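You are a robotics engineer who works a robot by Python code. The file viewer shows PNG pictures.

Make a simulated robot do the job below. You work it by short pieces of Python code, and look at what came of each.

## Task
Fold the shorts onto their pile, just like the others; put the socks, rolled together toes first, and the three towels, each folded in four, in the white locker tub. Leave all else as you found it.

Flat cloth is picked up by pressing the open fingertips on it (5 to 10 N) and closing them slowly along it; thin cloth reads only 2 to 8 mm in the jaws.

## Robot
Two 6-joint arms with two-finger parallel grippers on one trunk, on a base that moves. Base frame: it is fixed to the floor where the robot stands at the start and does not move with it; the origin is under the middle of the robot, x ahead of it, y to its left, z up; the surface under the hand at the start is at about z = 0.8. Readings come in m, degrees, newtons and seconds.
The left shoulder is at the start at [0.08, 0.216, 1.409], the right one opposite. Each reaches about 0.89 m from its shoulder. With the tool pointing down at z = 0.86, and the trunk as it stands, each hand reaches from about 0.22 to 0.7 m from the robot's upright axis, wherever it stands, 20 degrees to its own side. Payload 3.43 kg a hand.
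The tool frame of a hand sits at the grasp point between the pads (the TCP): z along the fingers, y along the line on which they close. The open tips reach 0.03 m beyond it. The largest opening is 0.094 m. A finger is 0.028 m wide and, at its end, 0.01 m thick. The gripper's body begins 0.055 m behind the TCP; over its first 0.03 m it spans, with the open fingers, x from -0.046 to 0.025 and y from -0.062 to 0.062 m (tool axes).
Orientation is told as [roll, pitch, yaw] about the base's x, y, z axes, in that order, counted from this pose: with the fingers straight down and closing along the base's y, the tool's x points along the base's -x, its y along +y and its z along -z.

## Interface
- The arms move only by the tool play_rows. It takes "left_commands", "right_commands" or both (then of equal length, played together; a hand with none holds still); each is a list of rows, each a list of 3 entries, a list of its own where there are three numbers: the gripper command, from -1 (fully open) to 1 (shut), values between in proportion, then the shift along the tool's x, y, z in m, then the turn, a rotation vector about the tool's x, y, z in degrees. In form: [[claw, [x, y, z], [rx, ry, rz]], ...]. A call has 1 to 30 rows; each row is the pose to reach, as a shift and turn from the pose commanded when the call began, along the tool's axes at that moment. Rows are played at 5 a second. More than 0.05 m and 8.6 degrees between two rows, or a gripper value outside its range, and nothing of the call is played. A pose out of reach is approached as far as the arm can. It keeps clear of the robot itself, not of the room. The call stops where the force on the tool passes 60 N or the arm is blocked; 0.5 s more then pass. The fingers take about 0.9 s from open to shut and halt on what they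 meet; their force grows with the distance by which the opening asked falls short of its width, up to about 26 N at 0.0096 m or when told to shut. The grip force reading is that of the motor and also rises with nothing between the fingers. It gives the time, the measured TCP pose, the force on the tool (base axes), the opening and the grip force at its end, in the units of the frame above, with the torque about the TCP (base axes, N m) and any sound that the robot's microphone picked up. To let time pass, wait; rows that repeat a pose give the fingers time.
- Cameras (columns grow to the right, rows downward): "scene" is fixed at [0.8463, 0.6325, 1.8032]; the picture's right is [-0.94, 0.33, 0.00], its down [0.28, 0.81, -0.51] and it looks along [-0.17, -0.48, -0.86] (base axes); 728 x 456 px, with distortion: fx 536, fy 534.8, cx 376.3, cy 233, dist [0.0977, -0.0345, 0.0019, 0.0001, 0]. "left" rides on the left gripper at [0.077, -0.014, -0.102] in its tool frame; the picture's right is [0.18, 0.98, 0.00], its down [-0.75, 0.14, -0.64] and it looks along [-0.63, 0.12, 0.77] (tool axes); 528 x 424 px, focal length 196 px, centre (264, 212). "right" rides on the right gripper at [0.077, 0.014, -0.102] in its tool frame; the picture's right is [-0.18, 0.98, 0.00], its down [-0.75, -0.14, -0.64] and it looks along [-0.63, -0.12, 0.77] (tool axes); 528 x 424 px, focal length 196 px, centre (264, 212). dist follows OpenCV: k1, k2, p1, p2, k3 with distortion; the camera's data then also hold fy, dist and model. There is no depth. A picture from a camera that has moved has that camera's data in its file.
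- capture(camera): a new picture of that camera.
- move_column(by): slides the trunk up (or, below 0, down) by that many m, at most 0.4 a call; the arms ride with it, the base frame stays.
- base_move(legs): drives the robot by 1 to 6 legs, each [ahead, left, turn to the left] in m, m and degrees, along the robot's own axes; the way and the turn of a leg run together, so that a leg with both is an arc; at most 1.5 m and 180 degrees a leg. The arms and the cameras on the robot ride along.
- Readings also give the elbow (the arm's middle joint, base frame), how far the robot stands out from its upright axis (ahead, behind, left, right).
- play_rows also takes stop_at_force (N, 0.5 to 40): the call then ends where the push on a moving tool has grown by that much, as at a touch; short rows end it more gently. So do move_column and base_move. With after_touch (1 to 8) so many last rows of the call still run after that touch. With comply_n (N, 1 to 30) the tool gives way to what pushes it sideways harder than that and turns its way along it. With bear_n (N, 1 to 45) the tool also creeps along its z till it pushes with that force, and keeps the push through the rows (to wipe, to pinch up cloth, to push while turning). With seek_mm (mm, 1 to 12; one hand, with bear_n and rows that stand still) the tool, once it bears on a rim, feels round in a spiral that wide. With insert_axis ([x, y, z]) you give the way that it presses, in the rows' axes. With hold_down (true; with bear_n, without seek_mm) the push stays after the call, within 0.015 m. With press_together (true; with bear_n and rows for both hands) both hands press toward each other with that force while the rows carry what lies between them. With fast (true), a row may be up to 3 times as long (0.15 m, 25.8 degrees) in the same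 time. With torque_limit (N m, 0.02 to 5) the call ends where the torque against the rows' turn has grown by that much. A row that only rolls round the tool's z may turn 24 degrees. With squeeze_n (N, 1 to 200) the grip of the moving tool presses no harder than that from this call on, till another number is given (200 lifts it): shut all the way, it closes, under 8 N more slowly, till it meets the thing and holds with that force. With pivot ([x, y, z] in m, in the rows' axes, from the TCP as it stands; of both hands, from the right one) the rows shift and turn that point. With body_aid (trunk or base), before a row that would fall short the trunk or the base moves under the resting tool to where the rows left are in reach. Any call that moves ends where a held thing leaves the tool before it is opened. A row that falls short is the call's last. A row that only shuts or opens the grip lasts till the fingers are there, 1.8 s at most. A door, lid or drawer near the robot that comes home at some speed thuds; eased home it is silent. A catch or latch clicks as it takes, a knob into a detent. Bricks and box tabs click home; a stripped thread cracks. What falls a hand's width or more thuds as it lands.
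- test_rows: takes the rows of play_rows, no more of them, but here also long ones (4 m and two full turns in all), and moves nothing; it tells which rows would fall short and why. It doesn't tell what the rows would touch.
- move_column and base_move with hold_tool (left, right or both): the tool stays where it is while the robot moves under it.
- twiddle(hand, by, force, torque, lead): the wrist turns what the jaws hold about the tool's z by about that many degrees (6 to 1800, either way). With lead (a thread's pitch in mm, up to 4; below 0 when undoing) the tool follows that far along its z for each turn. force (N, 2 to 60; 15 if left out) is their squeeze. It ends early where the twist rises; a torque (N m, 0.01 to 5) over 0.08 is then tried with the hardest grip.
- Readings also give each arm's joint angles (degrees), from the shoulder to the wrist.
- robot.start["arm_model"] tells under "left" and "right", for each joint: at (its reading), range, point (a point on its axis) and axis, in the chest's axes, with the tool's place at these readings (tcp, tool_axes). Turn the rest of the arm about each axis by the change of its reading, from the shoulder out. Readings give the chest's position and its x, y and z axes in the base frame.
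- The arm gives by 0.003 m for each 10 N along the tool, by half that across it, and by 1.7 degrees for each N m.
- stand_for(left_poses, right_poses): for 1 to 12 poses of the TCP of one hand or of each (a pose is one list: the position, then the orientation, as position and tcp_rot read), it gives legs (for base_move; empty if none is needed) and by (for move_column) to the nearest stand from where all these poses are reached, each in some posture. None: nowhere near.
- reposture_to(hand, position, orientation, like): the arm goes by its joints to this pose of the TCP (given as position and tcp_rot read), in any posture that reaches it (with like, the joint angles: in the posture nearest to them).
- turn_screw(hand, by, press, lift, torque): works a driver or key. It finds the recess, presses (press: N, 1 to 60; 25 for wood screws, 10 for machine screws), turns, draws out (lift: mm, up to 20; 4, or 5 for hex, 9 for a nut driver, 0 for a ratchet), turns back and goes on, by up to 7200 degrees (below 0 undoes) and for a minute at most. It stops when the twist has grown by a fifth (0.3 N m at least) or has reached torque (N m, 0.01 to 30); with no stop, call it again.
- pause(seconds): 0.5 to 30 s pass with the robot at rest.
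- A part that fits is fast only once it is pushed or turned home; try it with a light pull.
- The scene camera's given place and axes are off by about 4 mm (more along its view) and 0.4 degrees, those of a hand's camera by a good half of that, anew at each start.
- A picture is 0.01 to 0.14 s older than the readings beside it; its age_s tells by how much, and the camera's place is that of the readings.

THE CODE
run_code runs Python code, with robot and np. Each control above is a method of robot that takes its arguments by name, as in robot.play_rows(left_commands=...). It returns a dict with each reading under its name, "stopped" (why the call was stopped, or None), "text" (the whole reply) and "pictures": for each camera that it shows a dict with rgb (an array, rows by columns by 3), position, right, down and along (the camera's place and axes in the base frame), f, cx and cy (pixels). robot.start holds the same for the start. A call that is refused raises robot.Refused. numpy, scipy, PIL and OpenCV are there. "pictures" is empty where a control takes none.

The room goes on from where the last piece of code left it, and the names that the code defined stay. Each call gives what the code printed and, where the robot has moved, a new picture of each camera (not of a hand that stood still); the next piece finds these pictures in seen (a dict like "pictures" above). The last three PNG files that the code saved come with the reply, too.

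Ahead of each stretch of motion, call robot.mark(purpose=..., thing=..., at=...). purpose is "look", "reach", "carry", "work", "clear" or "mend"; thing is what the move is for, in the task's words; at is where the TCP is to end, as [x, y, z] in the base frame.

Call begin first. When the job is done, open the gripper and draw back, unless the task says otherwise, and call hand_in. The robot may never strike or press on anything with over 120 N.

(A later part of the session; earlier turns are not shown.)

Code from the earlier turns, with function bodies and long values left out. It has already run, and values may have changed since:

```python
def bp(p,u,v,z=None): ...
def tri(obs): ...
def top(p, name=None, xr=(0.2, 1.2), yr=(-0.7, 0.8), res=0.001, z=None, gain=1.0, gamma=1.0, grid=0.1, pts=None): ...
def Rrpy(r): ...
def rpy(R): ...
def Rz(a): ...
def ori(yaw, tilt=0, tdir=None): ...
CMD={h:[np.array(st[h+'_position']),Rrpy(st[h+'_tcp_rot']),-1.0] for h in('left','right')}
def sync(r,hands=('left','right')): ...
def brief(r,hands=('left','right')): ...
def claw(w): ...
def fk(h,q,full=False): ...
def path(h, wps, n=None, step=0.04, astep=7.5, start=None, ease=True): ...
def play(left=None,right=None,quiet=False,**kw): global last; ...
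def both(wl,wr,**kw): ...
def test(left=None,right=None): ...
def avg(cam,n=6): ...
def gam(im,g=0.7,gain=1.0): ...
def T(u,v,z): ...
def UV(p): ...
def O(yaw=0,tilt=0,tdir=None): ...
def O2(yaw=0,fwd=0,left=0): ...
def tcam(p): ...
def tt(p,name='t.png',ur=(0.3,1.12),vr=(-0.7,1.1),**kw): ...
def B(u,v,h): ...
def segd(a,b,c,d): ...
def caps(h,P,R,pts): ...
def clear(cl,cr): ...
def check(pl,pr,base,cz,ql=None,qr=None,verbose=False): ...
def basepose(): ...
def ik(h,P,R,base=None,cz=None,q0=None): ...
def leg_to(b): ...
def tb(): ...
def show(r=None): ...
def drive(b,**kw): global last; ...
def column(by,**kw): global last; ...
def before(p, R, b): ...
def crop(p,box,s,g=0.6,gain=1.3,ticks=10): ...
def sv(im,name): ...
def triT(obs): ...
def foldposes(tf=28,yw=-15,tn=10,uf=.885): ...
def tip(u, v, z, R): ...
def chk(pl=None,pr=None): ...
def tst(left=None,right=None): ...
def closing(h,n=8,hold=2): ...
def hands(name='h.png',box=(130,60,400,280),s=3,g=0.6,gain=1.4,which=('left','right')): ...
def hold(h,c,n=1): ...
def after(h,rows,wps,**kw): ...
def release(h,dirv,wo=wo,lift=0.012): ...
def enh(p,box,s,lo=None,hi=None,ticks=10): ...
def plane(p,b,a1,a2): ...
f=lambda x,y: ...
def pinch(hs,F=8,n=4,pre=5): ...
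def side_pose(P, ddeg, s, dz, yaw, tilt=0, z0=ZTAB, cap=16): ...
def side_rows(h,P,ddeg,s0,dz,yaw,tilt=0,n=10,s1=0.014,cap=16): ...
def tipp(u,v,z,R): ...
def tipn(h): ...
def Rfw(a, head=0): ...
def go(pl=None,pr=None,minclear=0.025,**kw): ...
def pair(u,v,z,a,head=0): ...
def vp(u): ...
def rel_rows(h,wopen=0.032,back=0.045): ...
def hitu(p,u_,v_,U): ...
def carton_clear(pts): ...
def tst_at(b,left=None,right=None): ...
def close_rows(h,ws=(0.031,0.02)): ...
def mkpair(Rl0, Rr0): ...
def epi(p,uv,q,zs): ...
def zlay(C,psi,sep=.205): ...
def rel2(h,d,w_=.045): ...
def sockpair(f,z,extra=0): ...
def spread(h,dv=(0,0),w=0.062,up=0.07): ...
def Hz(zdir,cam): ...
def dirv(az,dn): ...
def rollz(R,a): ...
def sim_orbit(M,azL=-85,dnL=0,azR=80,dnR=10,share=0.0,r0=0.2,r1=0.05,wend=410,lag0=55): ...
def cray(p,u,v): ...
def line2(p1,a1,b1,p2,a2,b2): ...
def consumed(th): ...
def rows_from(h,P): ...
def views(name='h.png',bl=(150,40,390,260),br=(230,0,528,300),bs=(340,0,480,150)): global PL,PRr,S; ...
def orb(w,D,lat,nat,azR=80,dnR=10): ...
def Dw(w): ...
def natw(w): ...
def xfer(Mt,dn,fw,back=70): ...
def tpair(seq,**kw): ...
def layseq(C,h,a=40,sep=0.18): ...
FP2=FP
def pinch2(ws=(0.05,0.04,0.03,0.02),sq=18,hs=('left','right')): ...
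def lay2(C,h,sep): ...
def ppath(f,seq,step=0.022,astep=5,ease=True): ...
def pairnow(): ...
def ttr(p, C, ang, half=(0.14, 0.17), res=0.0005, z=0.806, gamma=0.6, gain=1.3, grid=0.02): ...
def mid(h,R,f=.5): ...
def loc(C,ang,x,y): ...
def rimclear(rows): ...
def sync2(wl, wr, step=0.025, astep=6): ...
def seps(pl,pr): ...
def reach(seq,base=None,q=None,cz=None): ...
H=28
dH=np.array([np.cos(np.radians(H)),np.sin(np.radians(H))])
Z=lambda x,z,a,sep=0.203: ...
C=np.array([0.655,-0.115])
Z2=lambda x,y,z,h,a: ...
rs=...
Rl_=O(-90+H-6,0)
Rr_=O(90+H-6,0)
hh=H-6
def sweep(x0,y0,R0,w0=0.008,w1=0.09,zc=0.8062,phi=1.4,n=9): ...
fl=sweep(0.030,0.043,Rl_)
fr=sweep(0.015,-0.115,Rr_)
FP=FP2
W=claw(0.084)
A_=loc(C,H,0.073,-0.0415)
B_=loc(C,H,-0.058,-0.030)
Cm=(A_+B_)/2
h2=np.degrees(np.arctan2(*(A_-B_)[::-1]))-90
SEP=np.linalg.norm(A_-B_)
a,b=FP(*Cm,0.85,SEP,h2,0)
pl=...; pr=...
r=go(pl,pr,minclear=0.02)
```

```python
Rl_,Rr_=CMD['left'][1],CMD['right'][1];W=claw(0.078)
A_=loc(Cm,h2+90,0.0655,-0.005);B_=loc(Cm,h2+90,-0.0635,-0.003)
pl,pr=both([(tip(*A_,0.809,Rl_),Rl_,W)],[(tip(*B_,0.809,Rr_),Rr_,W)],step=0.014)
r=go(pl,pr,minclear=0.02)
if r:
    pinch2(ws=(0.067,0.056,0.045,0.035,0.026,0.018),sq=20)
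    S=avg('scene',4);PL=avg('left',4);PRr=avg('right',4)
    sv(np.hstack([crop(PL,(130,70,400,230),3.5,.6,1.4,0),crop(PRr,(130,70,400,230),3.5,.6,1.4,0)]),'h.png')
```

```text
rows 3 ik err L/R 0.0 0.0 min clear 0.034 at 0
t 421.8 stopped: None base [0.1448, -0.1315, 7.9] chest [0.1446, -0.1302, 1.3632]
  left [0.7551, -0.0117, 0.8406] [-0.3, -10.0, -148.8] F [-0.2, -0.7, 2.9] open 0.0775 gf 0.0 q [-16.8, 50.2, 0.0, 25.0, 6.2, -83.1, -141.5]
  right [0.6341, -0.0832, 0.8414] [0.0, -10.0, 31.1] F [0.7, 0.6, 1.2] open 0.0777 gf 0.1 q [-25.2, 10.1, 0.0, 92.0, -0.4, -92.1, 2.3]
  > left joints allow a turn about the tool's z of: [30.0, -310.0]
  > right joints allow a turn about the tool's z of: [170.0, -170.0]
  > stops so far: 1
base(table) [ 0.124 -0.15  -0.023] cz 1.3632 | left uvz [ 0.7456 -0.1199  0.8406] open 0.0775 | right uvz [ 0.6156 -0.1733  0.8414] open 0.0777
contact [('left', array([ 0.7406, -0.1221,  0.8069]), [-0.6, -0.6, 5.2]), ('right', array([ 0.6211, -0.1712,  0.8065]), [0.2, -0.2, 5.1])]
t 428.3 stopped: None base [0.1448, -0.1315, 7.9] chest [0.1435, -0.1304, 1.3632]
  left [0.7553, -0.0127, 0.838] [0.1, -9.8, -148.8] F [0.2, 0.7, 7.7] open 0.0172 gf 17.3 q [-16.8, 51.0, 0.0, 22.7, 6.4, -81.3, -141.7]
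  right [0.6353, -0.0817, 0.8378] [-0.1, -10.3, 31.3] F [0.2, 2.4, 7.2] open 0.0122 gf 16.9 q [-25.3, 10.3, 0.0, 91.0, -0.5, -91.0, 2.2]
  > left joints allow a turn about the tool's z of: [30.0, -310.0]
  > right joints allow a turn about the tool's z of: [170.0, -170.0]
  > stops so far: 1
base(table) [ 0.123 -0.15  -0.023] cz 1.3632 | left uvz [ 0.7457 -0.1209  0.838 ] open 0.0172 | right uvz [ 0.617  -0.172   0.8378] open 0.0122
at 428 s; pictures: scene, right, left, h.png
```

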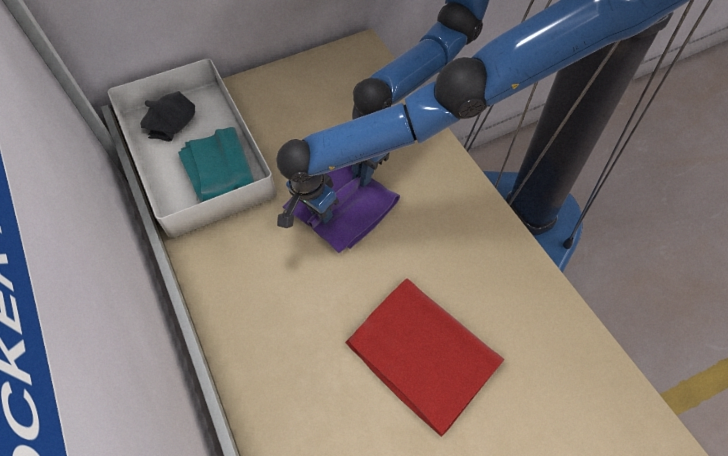

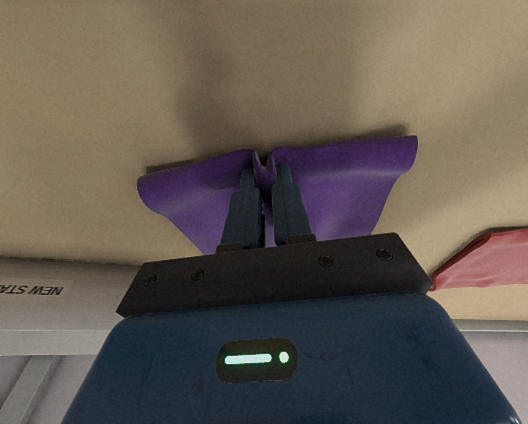

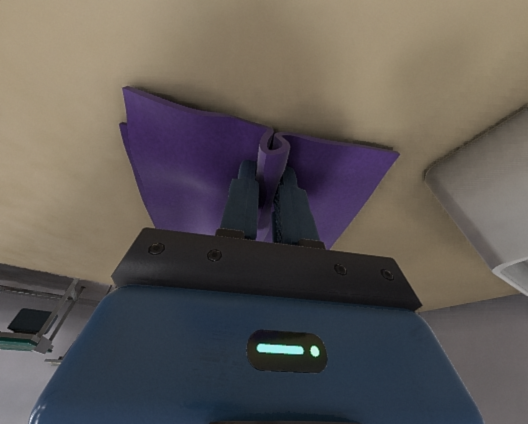

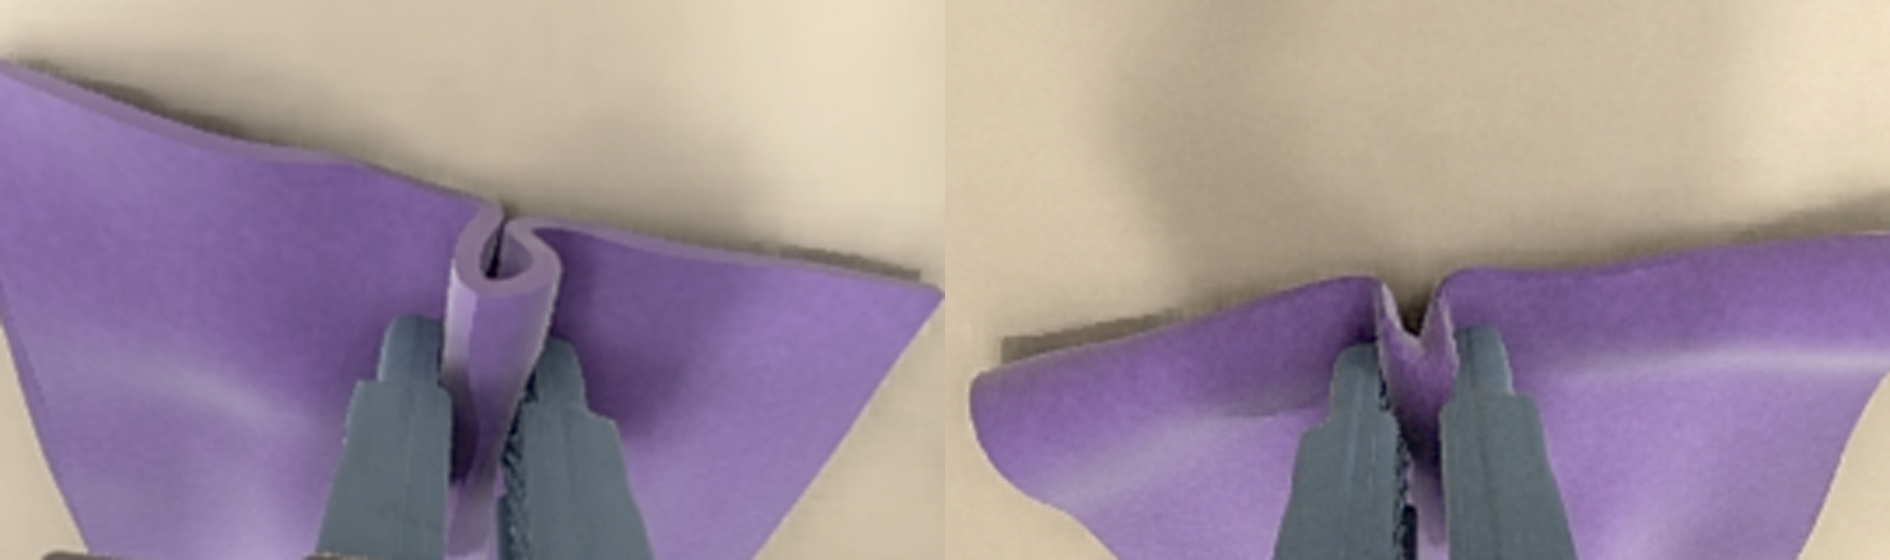

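```python
s0_=pairnow();print(np.round(s0_,3));SEP=s0_[3]
sq=[s0_,(0.679,-0.146,0.86,SEP,-64,3),(0.685,-0.16,0.95,SEP,-45,14),(0.76,-0.21,1.02,SEP,-15,28),(0.888,-0.268,1.015,SEP,0,38)]
pl,pr=ppath(FP,sq,step=0.028,astep=6)
robot.mark(purpose='carry',thing='purple towel',at=list(FP(0.885,-0.36,0.845,SEP,0,8)[1][0]))
r=go(pl,pr,minclear=0.02)
if r:
    drive(B(0.218,-0.243,0));print(np.round(pairnow(),3))
    S=avg('scene',4);PL=avg('left',4);PRr=avg('right',4)
    sv(np.hstack([crop(PL,(120,0,420,250),3,.6,1.4,20),crop(PRr,(120,0,420,250),3,.6,1.4,20)]),'h.png')
    sv(crop(S,(120,90,260,235),6,.6,1.3,10),'s.png')
```

```text
[  0.682  -0.147   0.808   0.128 -68.448   0.   ]
rows 17 ik err L/R 0.0 0.0 min clear 0.033 at 1
t 432.2 stopped: None base [0.1448, -0.1315, 7.9] chest [0.1459, -0.1306, 1.3631]
  left [0.89, -0.0718, 1.0341] [38.1, -8.1, -87.9] F [1.2, -0.1, -1.1] open 0.0095 gf 19.3 q [-22.8, 43.3, 0.0, 65.9, -4.3, -70.6, -70.5]
  right [0.9112, -0.2101, 1.0334] [-37.9, -7.9, 104.3] F [-0.6, 3.0, 1.1] open 0.01 gf 20.7 q [0.9, 35.6, 0.0, 80.0, 10.7, -78.5, -92.8]
  > left joints allow a turn about the tool's z of: [100.0, -240.0]
  > right joints allow a turn about the tool's z of: [260.0, -80.0]
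  > stops so far: 1
base(table) [ 0.126 -0.15  -0.028] cz 1.3631 | left uvz [ 0.8705 -0.1988  1.0341] open 0.0095 | right uvz [ 0.8716 -0.3387  1.0334] open 0.01
t 434.6 stopped: None base [0.2511, -0.2085, 8.1] chest [0.2514, -0.2083, 1.3632]
  left [0.995, -0.1496, 1.0336] [38.0, -8.0, -87.9] F [4.2, -0.9, -1.2] open 0.0095 gf 19.0 q [-22.8, 43.3, 0.0, 66.0, -4.3, -70.6, -70.5]
  right [1.0165, -0.2877, 1.0325] [-37.8, -7.9, 104.3] F [0.3, 2.3, 0.9] open 0.01 gf 21.1 q [0.8, 35.6, 0.0, 80.0, 10.7, -78.4, -92.8]
  > stops so far: 1
base(table) [ 0.219 -0.242 -0.04 ] cz 1.3632 | left uvz [ 0.9632 -0.2908  1.0336] open 0.0095 | right uvz [ 0.9647 -0.4306  1.0325] open 0.01
[ 0.982 -0.361  1.01   0.129  0.62   0.   ]
at 435 s; pictures: scene, right, left, h.png, s.png
```

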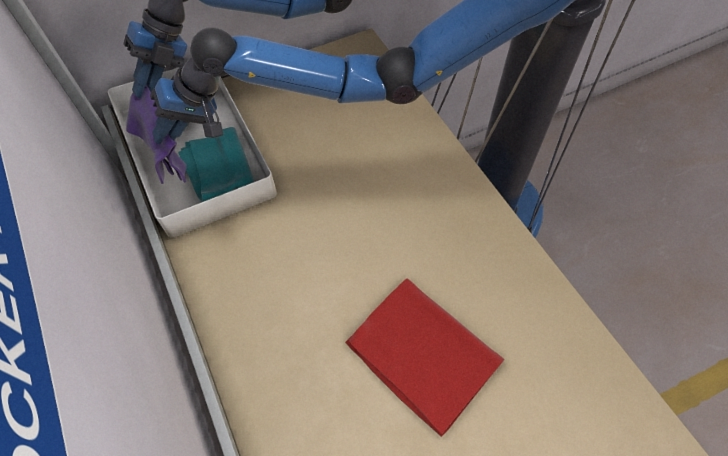

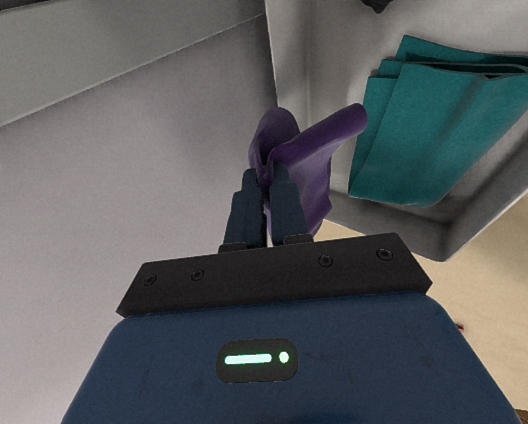

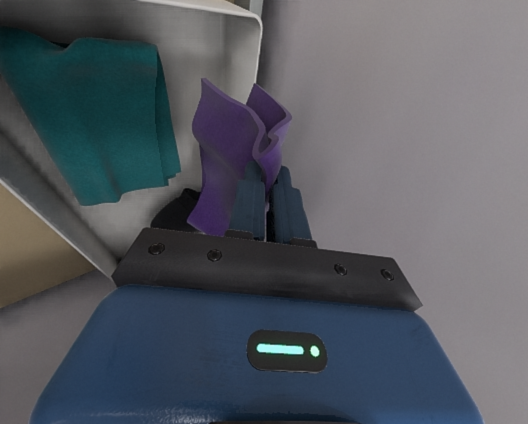

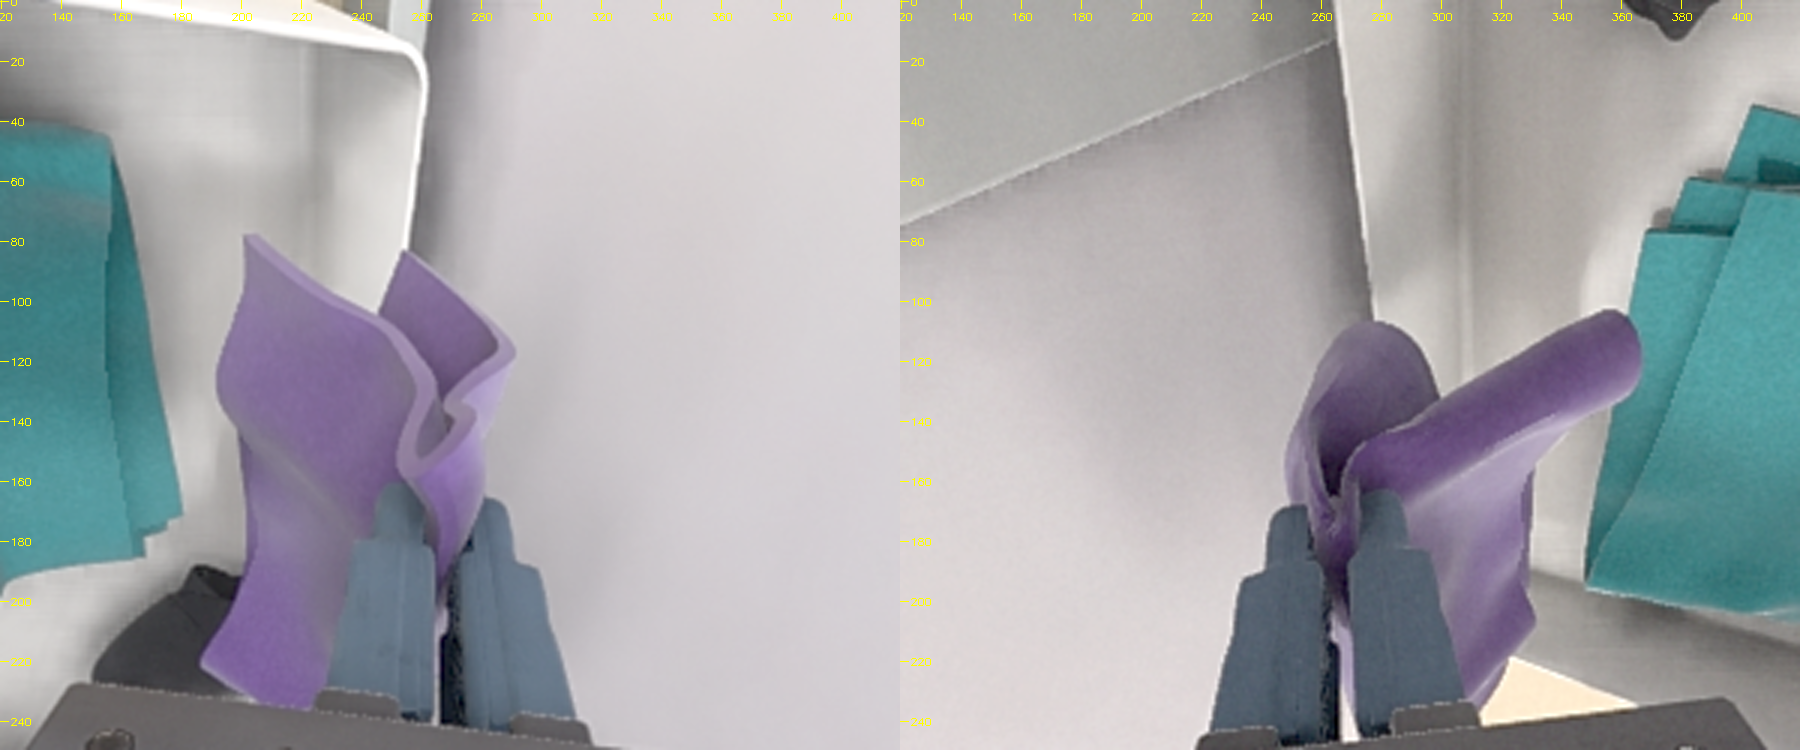

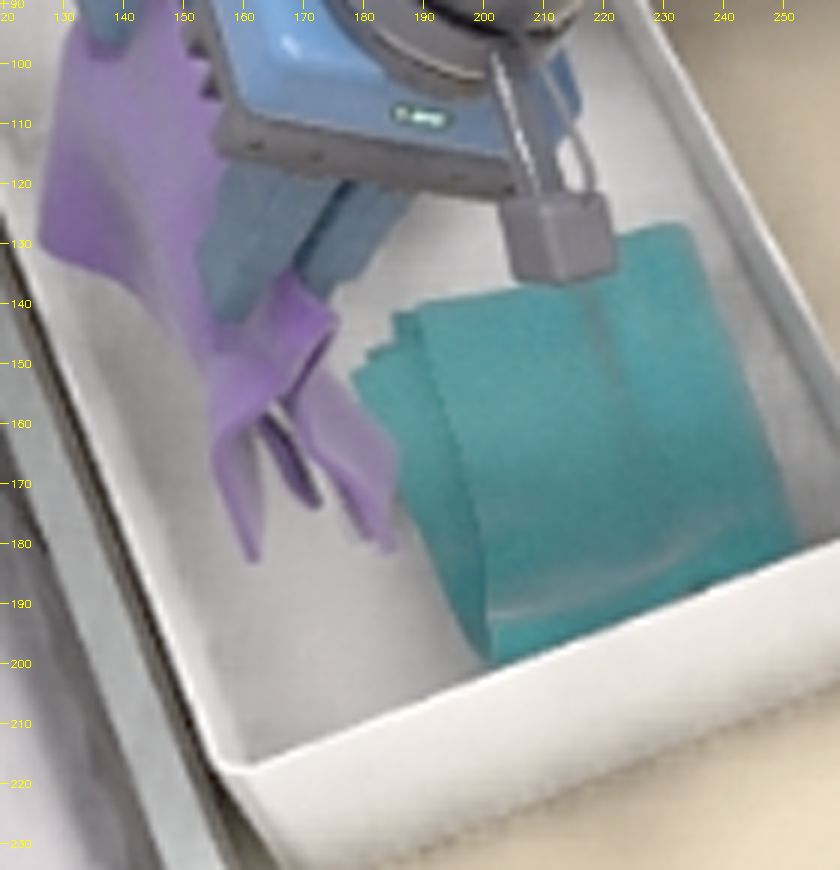

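```python
print('near open',triT([(PL,203,78),(S,184,181)]))
print('far open',triT([(PL,255,83),(S,161.5,183)]))
print('near closed',triT([(PRr,360,110),(PL,188,221)]))
print('far closed',triT([(PRr,277,108),(S,127,131)]))
print('teal top corner',triT([(PRr,402,64),(PL,167,184)]),'inner',triT([(PRr,368,77),(PL,180,172)]),'closed corner',triT([(PRr,349,195),(PL,156,45)]))
print('teal bulb L',triT([(PL,2,27),(PRr,437,203)]))
print(tipn('left'),tipn('right'))
```

```text
near open (array([ 0.9739, -0.2573,  0.9168]), [0.0032, 0.0032])
far open (array([ 1.012 , -0.2543,  0.9381]), [0.0029, 0.0029])
near closed (array([ 0.9442, -0.4391,  0.9169]), [0.0006, 0.0006])
far closed (array([ 1.0336, -0.4334,  0.9161]), [0.0037, 0.0037])
teal top corner (array([ 0.9402, -0.4434,  0.8267]), [0.0041, 0.0041]) inner (array([ 0.9683, -0.4303,  0.8216]), [0.0013, 0.0013]) closed corner (array([ 0.9611, -0.2578,  0.8393]), [0.0034, 0.0034])
teal bulb L (array([ 0.8497, -0.2611,  0.8046]), [0.01, 0.01])
[ 0.9812 -0.2961  1.0102] [ 0.9826 -0.4254  1.009 ]
at 435 s; pictures: none, as the robot has not moved
```

```python
import inspect
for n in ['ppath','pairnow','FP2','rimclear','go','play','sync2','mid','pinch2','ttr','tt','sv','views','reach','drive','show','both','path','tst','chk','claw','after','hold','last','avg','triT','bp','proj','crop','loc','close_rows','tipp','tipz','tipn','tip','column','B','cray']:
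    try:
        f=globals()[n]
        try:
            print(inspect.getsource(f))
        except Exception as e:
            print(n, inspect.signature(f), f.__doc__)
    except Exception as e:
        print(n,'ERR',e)
print(pairnow(), SEP)
```

```text
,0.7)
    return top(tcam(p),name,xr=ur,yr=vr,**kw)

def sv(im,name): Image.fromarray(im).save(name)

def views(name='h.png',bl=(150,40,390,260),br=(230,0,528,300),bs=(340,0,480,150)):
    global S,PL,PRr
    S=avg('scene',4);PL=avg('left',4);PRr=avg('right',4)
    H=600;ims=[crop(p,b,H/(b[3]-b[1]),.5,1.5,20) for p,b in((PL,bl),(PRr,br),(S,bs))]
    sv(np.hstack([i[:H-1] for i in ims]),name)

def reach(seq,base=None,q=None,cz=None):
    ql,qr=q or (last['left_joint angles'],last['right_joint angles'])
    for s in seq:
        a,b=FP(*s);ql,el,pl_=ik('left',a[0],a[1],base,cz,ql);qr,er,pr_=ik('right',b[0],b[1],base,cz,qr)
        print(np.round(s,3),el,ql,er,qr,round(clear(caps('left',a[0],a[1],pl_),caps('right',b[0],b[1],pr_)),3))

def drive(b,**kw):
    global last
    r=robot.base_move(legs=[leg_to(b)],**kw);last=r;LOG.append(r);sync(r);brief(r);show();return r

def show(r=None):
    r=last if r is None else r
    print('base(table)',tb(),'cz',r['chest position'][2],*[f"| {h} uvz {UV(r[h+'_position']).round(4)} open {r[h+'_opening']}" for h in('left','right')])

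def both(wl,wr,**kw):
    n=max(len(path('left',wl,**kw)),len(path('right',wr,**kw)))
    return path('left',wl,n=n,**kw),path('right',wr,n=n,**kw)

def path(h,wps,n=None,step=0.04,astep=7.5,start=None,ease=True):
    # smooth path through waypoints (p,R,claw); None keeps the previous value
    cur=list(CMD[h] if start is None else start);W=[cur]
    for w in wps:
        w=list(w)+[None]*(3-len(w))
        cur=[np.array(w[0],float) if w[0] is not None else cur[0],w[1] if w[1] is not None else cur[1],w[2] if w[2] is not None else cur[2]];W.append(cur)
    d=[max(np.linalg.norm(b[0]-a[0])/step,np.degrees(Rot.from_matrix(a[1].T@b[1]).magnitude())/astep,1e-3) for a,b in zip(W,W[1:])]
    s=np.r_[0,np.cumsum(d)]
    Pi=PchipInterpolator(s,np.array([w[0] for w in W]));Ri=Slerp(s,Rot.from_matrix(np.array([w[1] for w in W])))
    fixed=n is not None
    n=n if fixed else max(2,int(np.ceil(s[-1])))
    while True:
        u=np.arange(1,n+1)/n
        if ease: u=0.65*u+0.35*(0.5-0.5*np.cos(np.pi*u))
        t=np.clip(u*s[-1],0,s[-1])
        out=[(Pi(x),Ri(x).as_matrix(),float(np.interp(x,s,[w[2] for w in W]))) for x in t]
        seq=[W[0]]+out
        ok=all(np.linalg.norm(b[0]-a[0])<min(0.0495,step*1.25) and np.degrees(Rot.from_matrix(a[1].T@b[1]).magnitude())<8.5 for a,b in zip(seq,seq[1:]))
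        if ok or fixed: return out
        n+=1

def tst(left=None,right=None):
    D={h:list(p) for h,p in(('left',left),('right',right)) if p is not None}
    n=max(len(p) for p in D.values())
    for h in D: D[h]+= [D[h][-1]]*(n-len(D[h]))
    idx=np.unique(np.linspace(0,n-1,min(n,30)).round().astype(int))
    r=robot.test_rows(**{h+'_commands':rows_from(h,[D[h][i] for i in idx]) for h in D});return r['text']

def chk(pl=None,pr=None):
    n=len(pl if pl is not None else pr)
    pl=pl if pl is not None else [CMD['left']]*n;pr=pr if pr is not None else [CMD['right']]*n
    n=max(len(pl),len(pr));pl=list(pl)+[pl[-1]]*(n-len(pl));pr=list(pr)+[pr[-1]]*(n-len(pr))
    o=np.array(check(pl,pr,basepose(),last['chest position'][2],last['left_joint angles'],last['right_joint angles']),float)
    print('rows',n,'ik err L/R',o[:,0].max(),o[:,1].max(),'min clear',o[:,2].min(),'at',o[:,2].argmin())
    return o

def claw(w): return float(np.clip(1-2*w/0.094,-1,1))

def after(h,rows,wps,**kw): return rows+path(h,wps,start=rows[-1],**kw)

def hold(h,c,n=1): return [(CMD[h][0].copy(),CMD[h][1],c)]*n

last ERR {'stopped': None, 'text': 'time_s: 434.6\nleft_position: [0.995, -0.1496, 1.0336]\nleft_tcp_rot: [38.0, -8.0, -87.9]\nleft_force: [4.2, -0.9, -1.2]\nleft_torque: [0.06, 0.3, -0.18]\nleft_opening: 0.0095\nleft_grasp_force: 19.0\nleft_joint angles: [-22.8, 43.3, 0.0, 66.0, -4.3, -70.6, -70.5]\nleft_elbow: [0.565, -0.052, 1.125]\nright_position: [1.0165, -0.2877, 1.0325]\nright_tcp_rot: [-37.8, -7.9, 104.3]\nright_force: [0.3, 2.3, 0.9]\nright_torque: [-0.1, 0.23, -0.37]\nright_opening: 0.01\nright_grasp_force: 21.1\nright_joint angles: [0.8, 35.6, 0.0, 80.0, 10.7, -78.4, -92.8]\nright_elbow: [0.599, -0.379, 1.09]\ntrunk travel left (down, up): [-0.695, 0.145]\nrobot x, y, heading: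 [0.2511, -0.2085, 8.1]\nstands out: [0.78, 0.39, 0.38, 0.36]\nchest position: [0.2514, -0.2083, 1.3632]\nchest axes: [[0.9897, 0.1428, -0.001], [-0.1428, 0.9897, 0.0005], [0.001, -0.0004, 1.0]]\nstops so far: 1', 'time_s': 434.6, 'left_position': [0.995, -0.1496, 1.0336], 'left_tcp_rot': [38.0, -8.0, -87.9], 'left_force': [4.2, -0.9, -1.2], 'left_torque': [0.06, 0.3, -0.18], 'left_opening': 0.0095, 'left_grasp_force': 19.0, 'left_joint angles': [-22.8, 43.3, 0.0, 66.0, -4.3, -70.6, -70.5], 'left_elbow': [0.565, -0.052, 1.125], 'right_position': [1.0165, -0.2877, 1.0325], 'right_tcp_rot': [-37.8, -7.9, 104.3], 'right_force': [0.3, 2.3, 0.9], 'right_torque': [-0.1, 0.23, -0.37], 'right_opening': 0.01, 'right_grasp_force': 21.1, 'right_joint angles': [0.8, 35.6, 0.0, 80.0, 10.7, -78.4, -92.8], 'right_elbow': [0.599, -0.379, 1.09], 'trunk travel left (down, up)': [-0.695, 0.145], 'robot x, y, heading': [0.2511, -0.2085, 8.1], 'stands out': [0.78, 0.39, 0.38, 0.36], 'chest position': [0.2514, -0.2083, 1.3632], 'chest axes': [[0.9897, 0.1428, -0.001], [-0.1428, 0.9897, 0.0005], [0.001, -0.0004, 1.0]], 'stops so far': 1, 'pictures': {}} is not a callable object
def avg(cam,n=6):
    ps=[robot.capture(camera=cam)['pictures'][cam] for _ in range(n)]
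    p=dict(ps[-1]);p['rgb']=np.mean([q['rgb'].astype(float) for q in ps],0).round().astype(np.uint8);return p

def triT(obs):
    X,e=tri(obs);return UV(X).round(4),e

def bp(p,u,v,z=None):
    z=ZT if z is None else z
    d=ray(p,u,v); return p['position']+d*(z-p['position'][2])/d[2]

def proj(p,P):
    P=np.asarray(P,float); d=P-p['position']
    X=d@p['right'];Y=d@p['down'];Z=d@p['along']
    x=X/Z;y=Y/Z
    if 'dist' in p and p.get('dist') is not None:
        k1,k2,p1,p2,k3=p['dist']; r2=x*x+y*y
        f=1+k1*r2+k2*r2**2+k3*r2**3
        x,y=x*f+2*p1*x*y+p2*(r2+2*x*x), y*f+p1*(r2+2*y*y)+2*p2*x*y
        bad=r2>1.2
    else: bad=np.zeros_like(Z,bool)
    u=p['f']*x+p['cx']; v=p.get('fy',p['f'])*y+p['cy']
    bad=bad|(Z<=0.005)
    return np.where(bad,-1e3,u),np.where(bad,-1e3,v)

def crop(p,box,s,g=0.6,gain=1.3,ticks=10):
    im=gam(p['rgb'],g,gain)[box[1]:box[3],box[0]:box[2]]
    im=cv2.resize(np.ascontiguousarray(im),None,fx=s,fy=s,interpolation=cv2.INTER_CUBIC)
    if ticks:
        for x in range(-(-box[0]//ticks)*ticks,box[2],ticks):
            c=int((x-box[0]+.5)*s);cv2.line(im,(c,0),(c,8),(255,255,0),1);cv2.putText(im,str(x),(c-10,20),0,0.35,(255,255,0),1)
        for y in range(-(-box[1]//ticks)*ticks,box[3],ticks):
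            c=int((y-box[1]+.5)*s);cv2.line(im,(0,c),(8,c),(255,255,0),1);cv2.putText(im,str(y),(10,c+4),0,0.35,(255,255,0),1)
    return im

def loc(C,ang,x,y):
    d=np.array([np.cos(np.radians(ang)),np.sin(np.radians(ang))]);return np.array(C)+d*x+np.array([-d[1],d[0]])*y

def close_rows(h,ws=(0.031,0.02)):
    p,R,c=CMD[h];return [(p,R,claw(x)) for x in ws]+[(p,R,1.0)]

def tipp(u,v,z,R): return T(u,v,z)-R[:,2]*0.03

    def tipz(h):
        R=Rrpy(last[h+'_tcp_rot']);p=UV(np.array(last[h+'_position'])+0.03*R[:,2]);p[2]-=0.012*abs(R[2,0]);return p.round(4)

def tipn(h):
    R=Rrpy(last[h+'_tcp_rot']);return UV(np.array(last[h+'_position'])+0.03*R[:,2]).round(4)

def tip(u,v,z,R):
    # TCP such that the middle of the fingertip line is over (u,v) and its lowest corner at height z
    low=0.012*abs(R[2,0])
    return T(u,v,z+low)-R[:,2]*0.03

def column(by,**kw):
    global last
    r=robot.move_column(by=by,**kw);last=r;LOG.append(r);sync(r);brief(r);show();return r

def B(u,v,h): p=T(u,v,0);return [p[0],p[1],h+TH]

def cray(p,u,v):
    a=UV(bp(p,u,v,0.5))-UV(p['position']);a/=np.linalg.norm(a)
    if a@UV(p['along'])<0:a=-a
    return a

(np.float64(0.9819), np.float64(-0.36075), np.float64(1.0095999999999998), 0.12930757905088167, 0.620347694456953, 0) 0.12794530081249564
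at 435 s; pictures: none, as the robot has not moved
```

```python
views('h.png',bl=(100,0,450,330),br=(100,0,450,330),bs=(380,0,660,200))
sv(gam(S['rgb'],.6,1.3),'s.png')
```

```text
at 435 s; pictures: s.png
```

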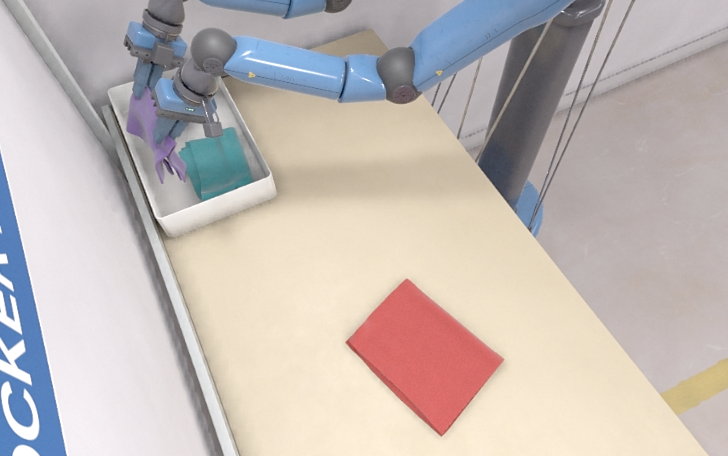

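```python
sv(crop(PL,(60,0,500,400),2.2,.5,1.5,20),'l.png');sv(crop(PRr,(30,0,470,400),2.2,.5,1.5,20),'r.png');sv(crop(S,(90,30,290,250),4,.6,1.3,20),'s.png')
```

```text
at 435 s; pictures: l.png, r.png, s.png
```

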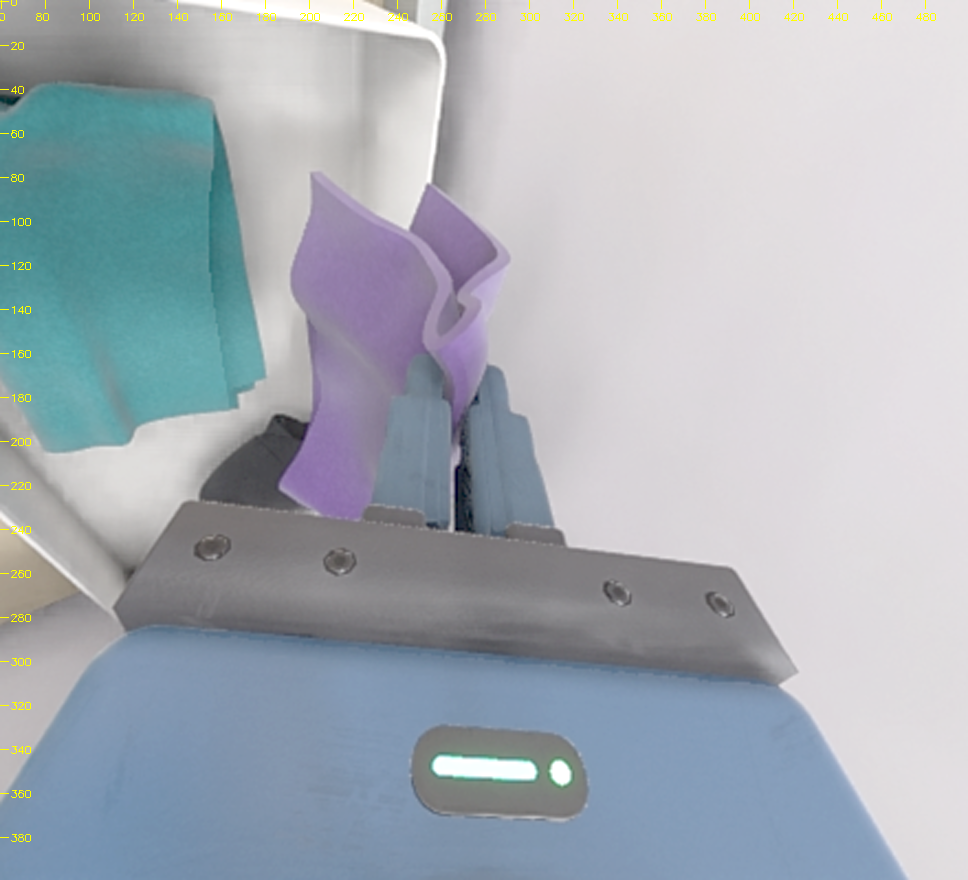

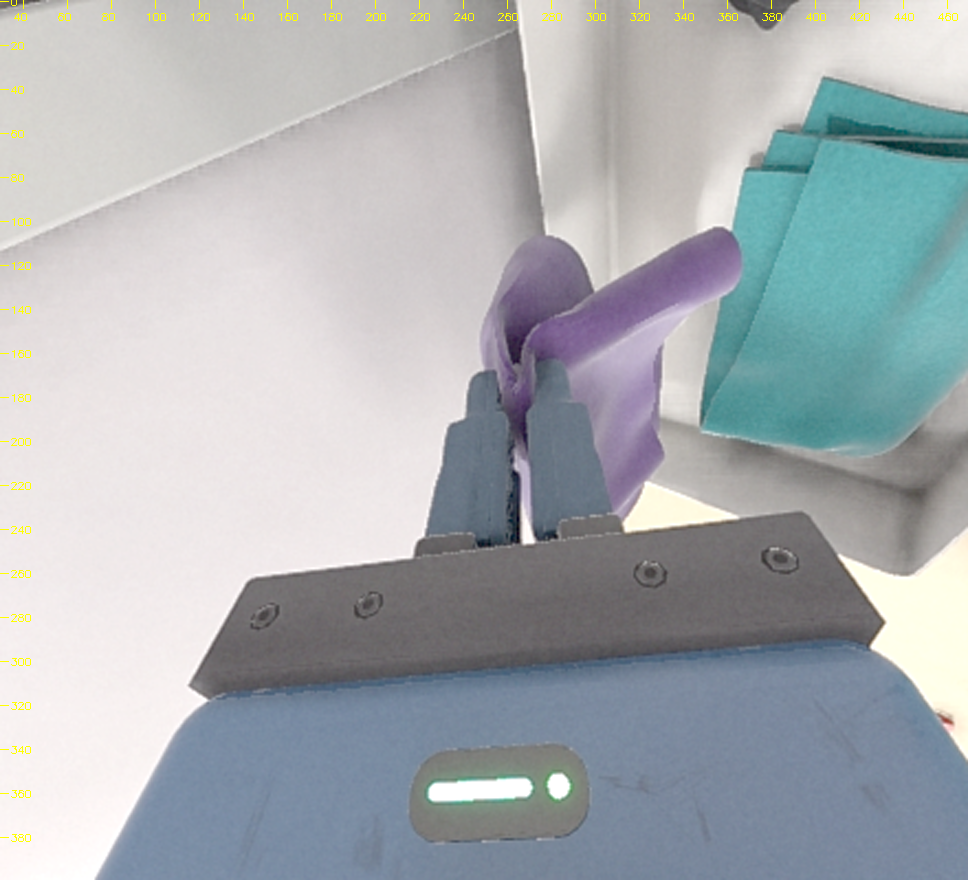

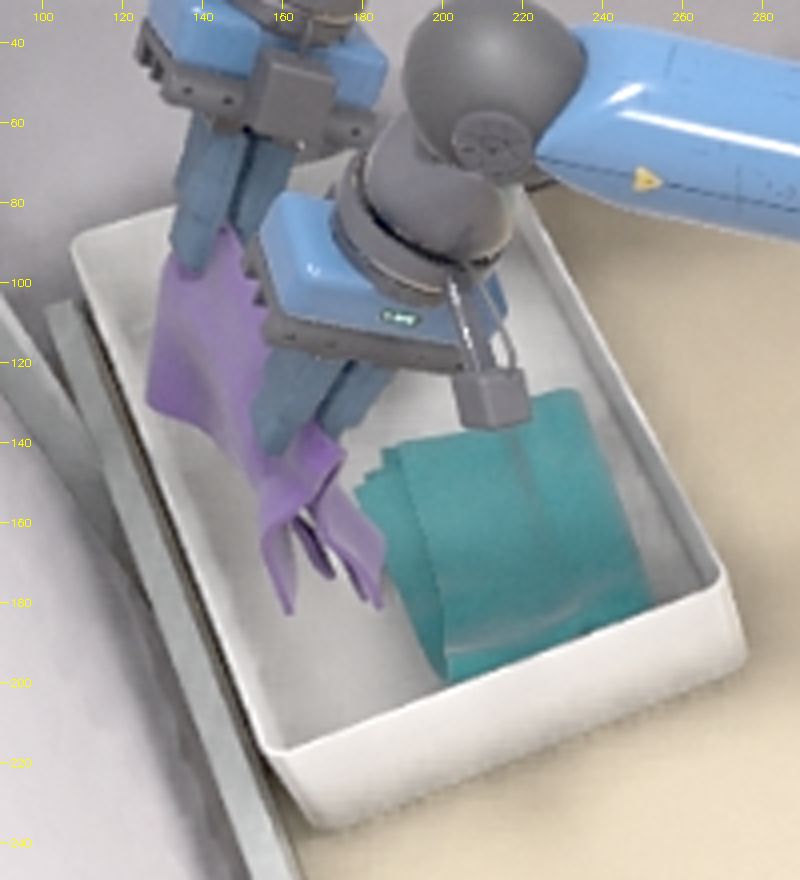

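```python
V=-0.361;s=0.128
seq=[(0.982,V,1.01,s,0.6,38),(0.992,V,0.965,s,0.3,40),(0.992,V,0.933,s,0,40)]
seq2=[seq[-1],(0.965,V,0.927,s,0,35),(0.93,V,0.916,s,0,27),(0.90,V,0.896,s,0,18),(0.882,V,0.872,s,0,11),(0.876,V,0.848,s,0,6)]
reach(seq+seq2[1:])
pl,pr=ppath(FP,seq+seq2[1:]);print(rimclear(pl),rimclear(pr));print(tst(pl,pr)[:400])
print(UV(CMD['left'][0]),UV(FP(*seq[0])[0][0]),UV(CMD['right'][0]),UV(FP(*seq[0])[1][0]))
```

```text
[ 0.982 -0.361  1.01   0.128  0.6   38.   ] 0.0 [-23.1  43.1   0.   65.9  -5.2 -70.2 -69.6] 0.0 [  0.9  35.3   0.   80.2  11.2 -78.  -93.6] 0.053
[ 0.992 -0.361  0.965  0.128  0.3   40.   ] 0.0 [-22.9  42.4   0.   58.1  -6.  -59.9 -69.3] 0.0 [  0.9  33.6   0.   73.9  11.6 -68.1 -95.3] 0.053
[ 0.992 -0.361  0.933  0.128  0.    40.   ] 0.0 [-22.8  42.3   0.   52.5  -6.1 -54.2 -69.1] 0.0 [  0.8  32.6   0.   69.8  11.8 -63.  -96.1] 0.053
[ 0.965 -0.361  0.927  0.128  0.    35.   ] 0.0 [-23.2  40.    0.   58.   -4.1 -61.9 -69.1] 0.0 [  0.8  30.8   0.   74.1  11.1 -70.3 -94.5] 0.053
[ 0.93  -0.361  0.916  0.128  0.    27.   ] 0.0 [-23.5  38.6   0.   61.5  -1.2 -71.4 -68.7] 0.0 [  0.8  29.7   0.   77.   10.5 -79.9 -92.6] 0.053
[ 0.9   -0.361  0.896  0.128  0.    18.   ] 0.0 [-23.4  39.2   0.   59.3   2.3 -78.1 -68.2] 0.0 [  0.8  30.1   0.   75.1  10.3 -87.4 -91.3] 0.053
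[ 0.882 -0.361  0.872  0.128  0.    11.   ] 0.0 [-23.   41.2   0.   52.6   5.  -79.8 -68.2] 0.0 [  0.8  31.4   0.   69.8  10.2 -90.4 -90.8] 0.053
[ 0.876 -0.361  0.848  0.128  0.     6.   ] 0.0 [-22.5  45.5   0.   40.8   7.1 -77.  -69. ] 0.0 [  0.8  34.1   0.   61.6  10.1 -89.8 -90.9] 0.053
[0.114 0.098 0.081 0.068 0.065 0.063 0.06  0.058 0.052 0.043 0.038] [0.124 0.107 0.091 0.074 0.087 0.083 0.077 0.069 0.052 0.043 0.038]
every row is in reach
[ 0.96323663 -0.29082701  1.0336    ] [ 0.96308701 -0.29198482  1.03328117] [ 0.96469781 -0.43058295  1.0325    ] [ 0.9645365  -0.43039612  1.03328117]
at 435 s; pictures: scene
```

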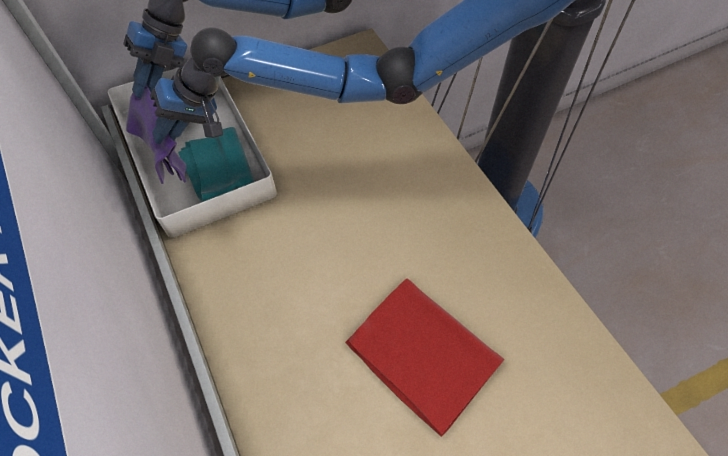

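```python
seq=[(0.982,V,1.01,s,0.6,38),(0.992,V,0.965,s,0.3,40),(0.992,V,0.924,s,0,40)]
pl,pr=ppath(FP,seq)
robot.mark(purpose='carry',thing='purple towel',at=list(map(float,pl[-1][0])))
go(pl,pr)
S=avg('scene',4);PL=avg('left',4);PRr=avg('right',4)
sv(np.hstack([crop(PL,(40,0,340,260),2.6,.5,1.5,20),crop(PRr,(200,0,500,260),2.6,.5,1.5,20)]),'l.png');sv(crop(S,(90,30,290,250),4,.6,1.3,20),'s.png')
```

```text
rows 4 ik err L/R 0.0 0.0 min clear 0.053 at 0
t 437.5 stopped: None base [0.2509, -0.2084, 8.1] chest [0.2504, -0.2077, 1.3632]
  left [1.0042, -0.1487, 0.9471] [40.5, -7.8, -88.2] F [1.6, 0.8, -0.5] open 0.0095 gf 19.1 q [-22.8, 42.4, 0.0, 50.9, -6.2, -52.6, -68.8]
  right [1.0235, -0.2857, 0.9471] [-40.4, -7.6, 104.5] F [1.8, 0.6, -0.3] open 0.01 gf 20.8 q [0.7, 32.4, 0.0, 68.7, 11.7, -61.7, -96.1]
  > left joints allow a turn about the tool's z of: [100.0, -240.0]
  > right joints allow a turn about the tool's z of: [260.0, -70.0]
  > stops so far: 1
base(table) [ 0.218 -0.241 -0.028] cz 1.3632 | left uvz [ 0.9725 -0.2913  0.9471] open 0.0095 | right uvz [ 0.9719 -0.4296  0.9471] open 0.01
at 438 s; pictures: scene, right, left, l.png, s.png
```

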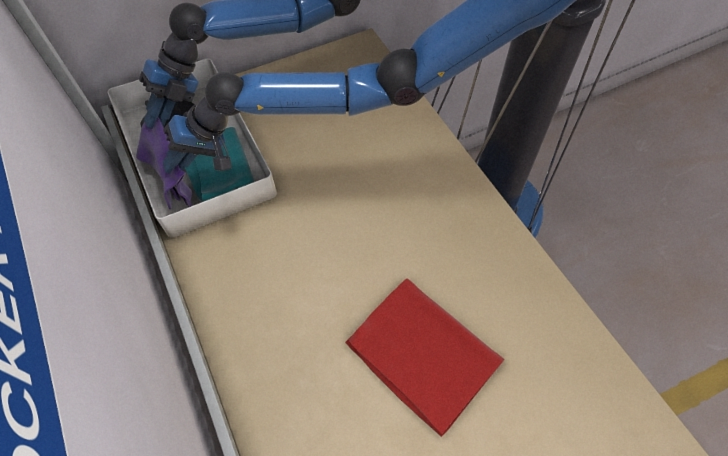

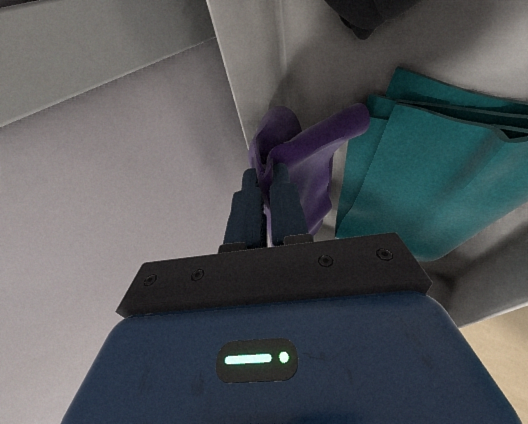

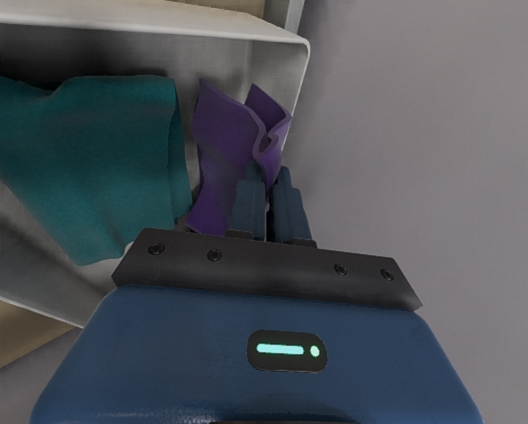

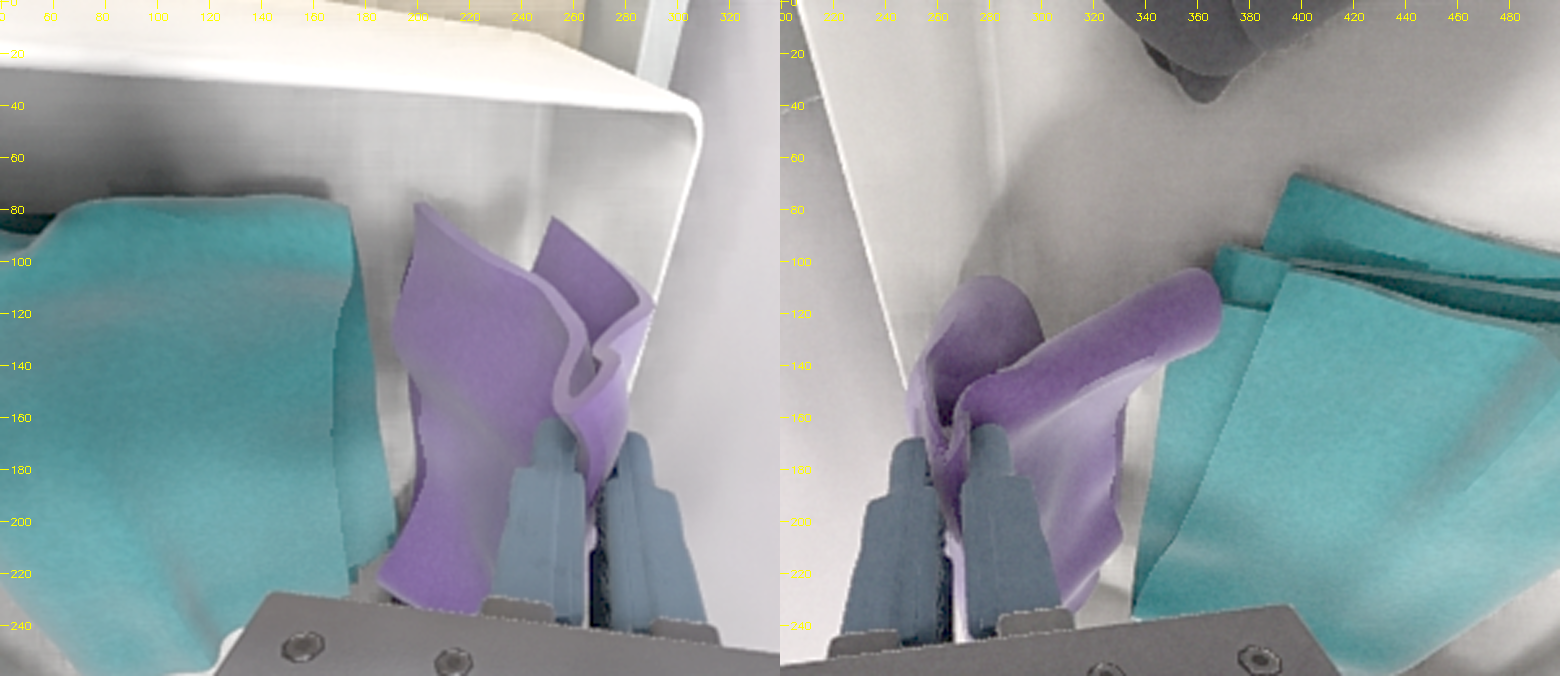

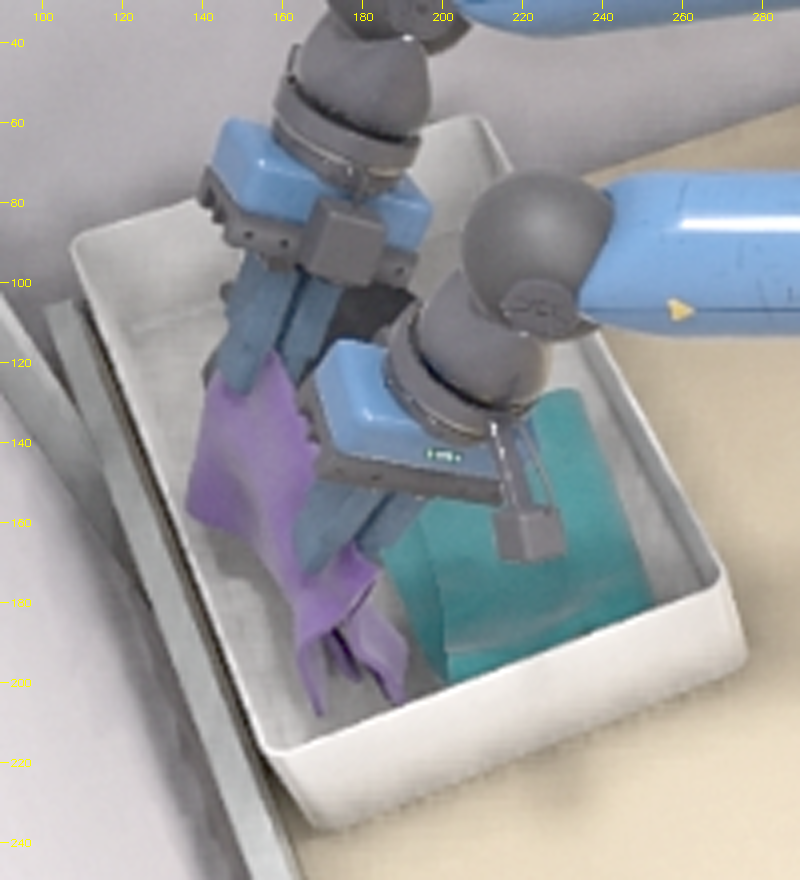

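```python
seq=[(0.992,V,0.924,s,0,40),(0.984,V,0.915,s,0,40),(0.955,V,0.912,s,0,37),(0.92,V,0.903,s,0,31),(0.902,V,0.892,s,0,25)]
pl,pr=ppath(FP,seq,step=0.016);print(rimclear(pl),rimclear(pr))
robot.mark(purpose='carry',thing='purple towel',at=list(map(float,pl[-1][0])))
go(pl,pr)
def look3(bl=(40,0,340,260),br=(200,0,500,260),bs=(90,30,290,250)):
    global S,PL,PRr
    S=avg('scene',4);PL=avg('left',4);PRr=avg('right',4)
    sv(np.hstack([crop(PL,bl,2.6,.5,1.5,20),crop(PRr,br,2.6,.5,1.5,20)]),'l.png');sv(crop(S,bs,4,.6,1.3,20),'s.png')
look3((100,0,400,260),(130,0,430,260))
```

```text
[0.06  0.06  0.059 0.058 0.057 0.056] [0.066 0.077 0.068 0.061 0.057 0.056]
rows 6 ik err L/R 0.0 0.0 min clear 0.053 at 0
t 439.2 stopped: None base [0.2509, -0.2084, 8.1] chest [0.2507, -0.2077, 1.3632]
  left [0.9222, -0.1611, 0.9194] [25.5, -9.1, -86.2] F [1.6, 0.5, -0.2] open 0.0094 gf 19.0 q [-24.4, 34.6, 0.0, 65.1, -0.8, -72.6, -67.8]
  right [0.9416, -0.2974, 0.9191] [-25.8, -8.9, 102.7] F [1.7, 1.0, 0.6] open 0.0099 gf 20.1 q [0.8, 25.4, 0.0, 80.3, 10.4, -80.5, -92.7]
  > left joints allow a turn about the tool's z of: [100.0, -240.0]
  > right joints allow a turn about the tool's z of: [260.0, -80.0]
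  > stops so far: 1
base(table) [ 0.218 -0.242 -0.023] cz 1.3632 | left uvz [ 0.8895 -0.2918  0.9194] open 0.0094 | right uvz [ 0.8892 -0.4294  0.9191] open 0.0099
at 440 s; pictures: scene, right, left, l.png, s.png
```

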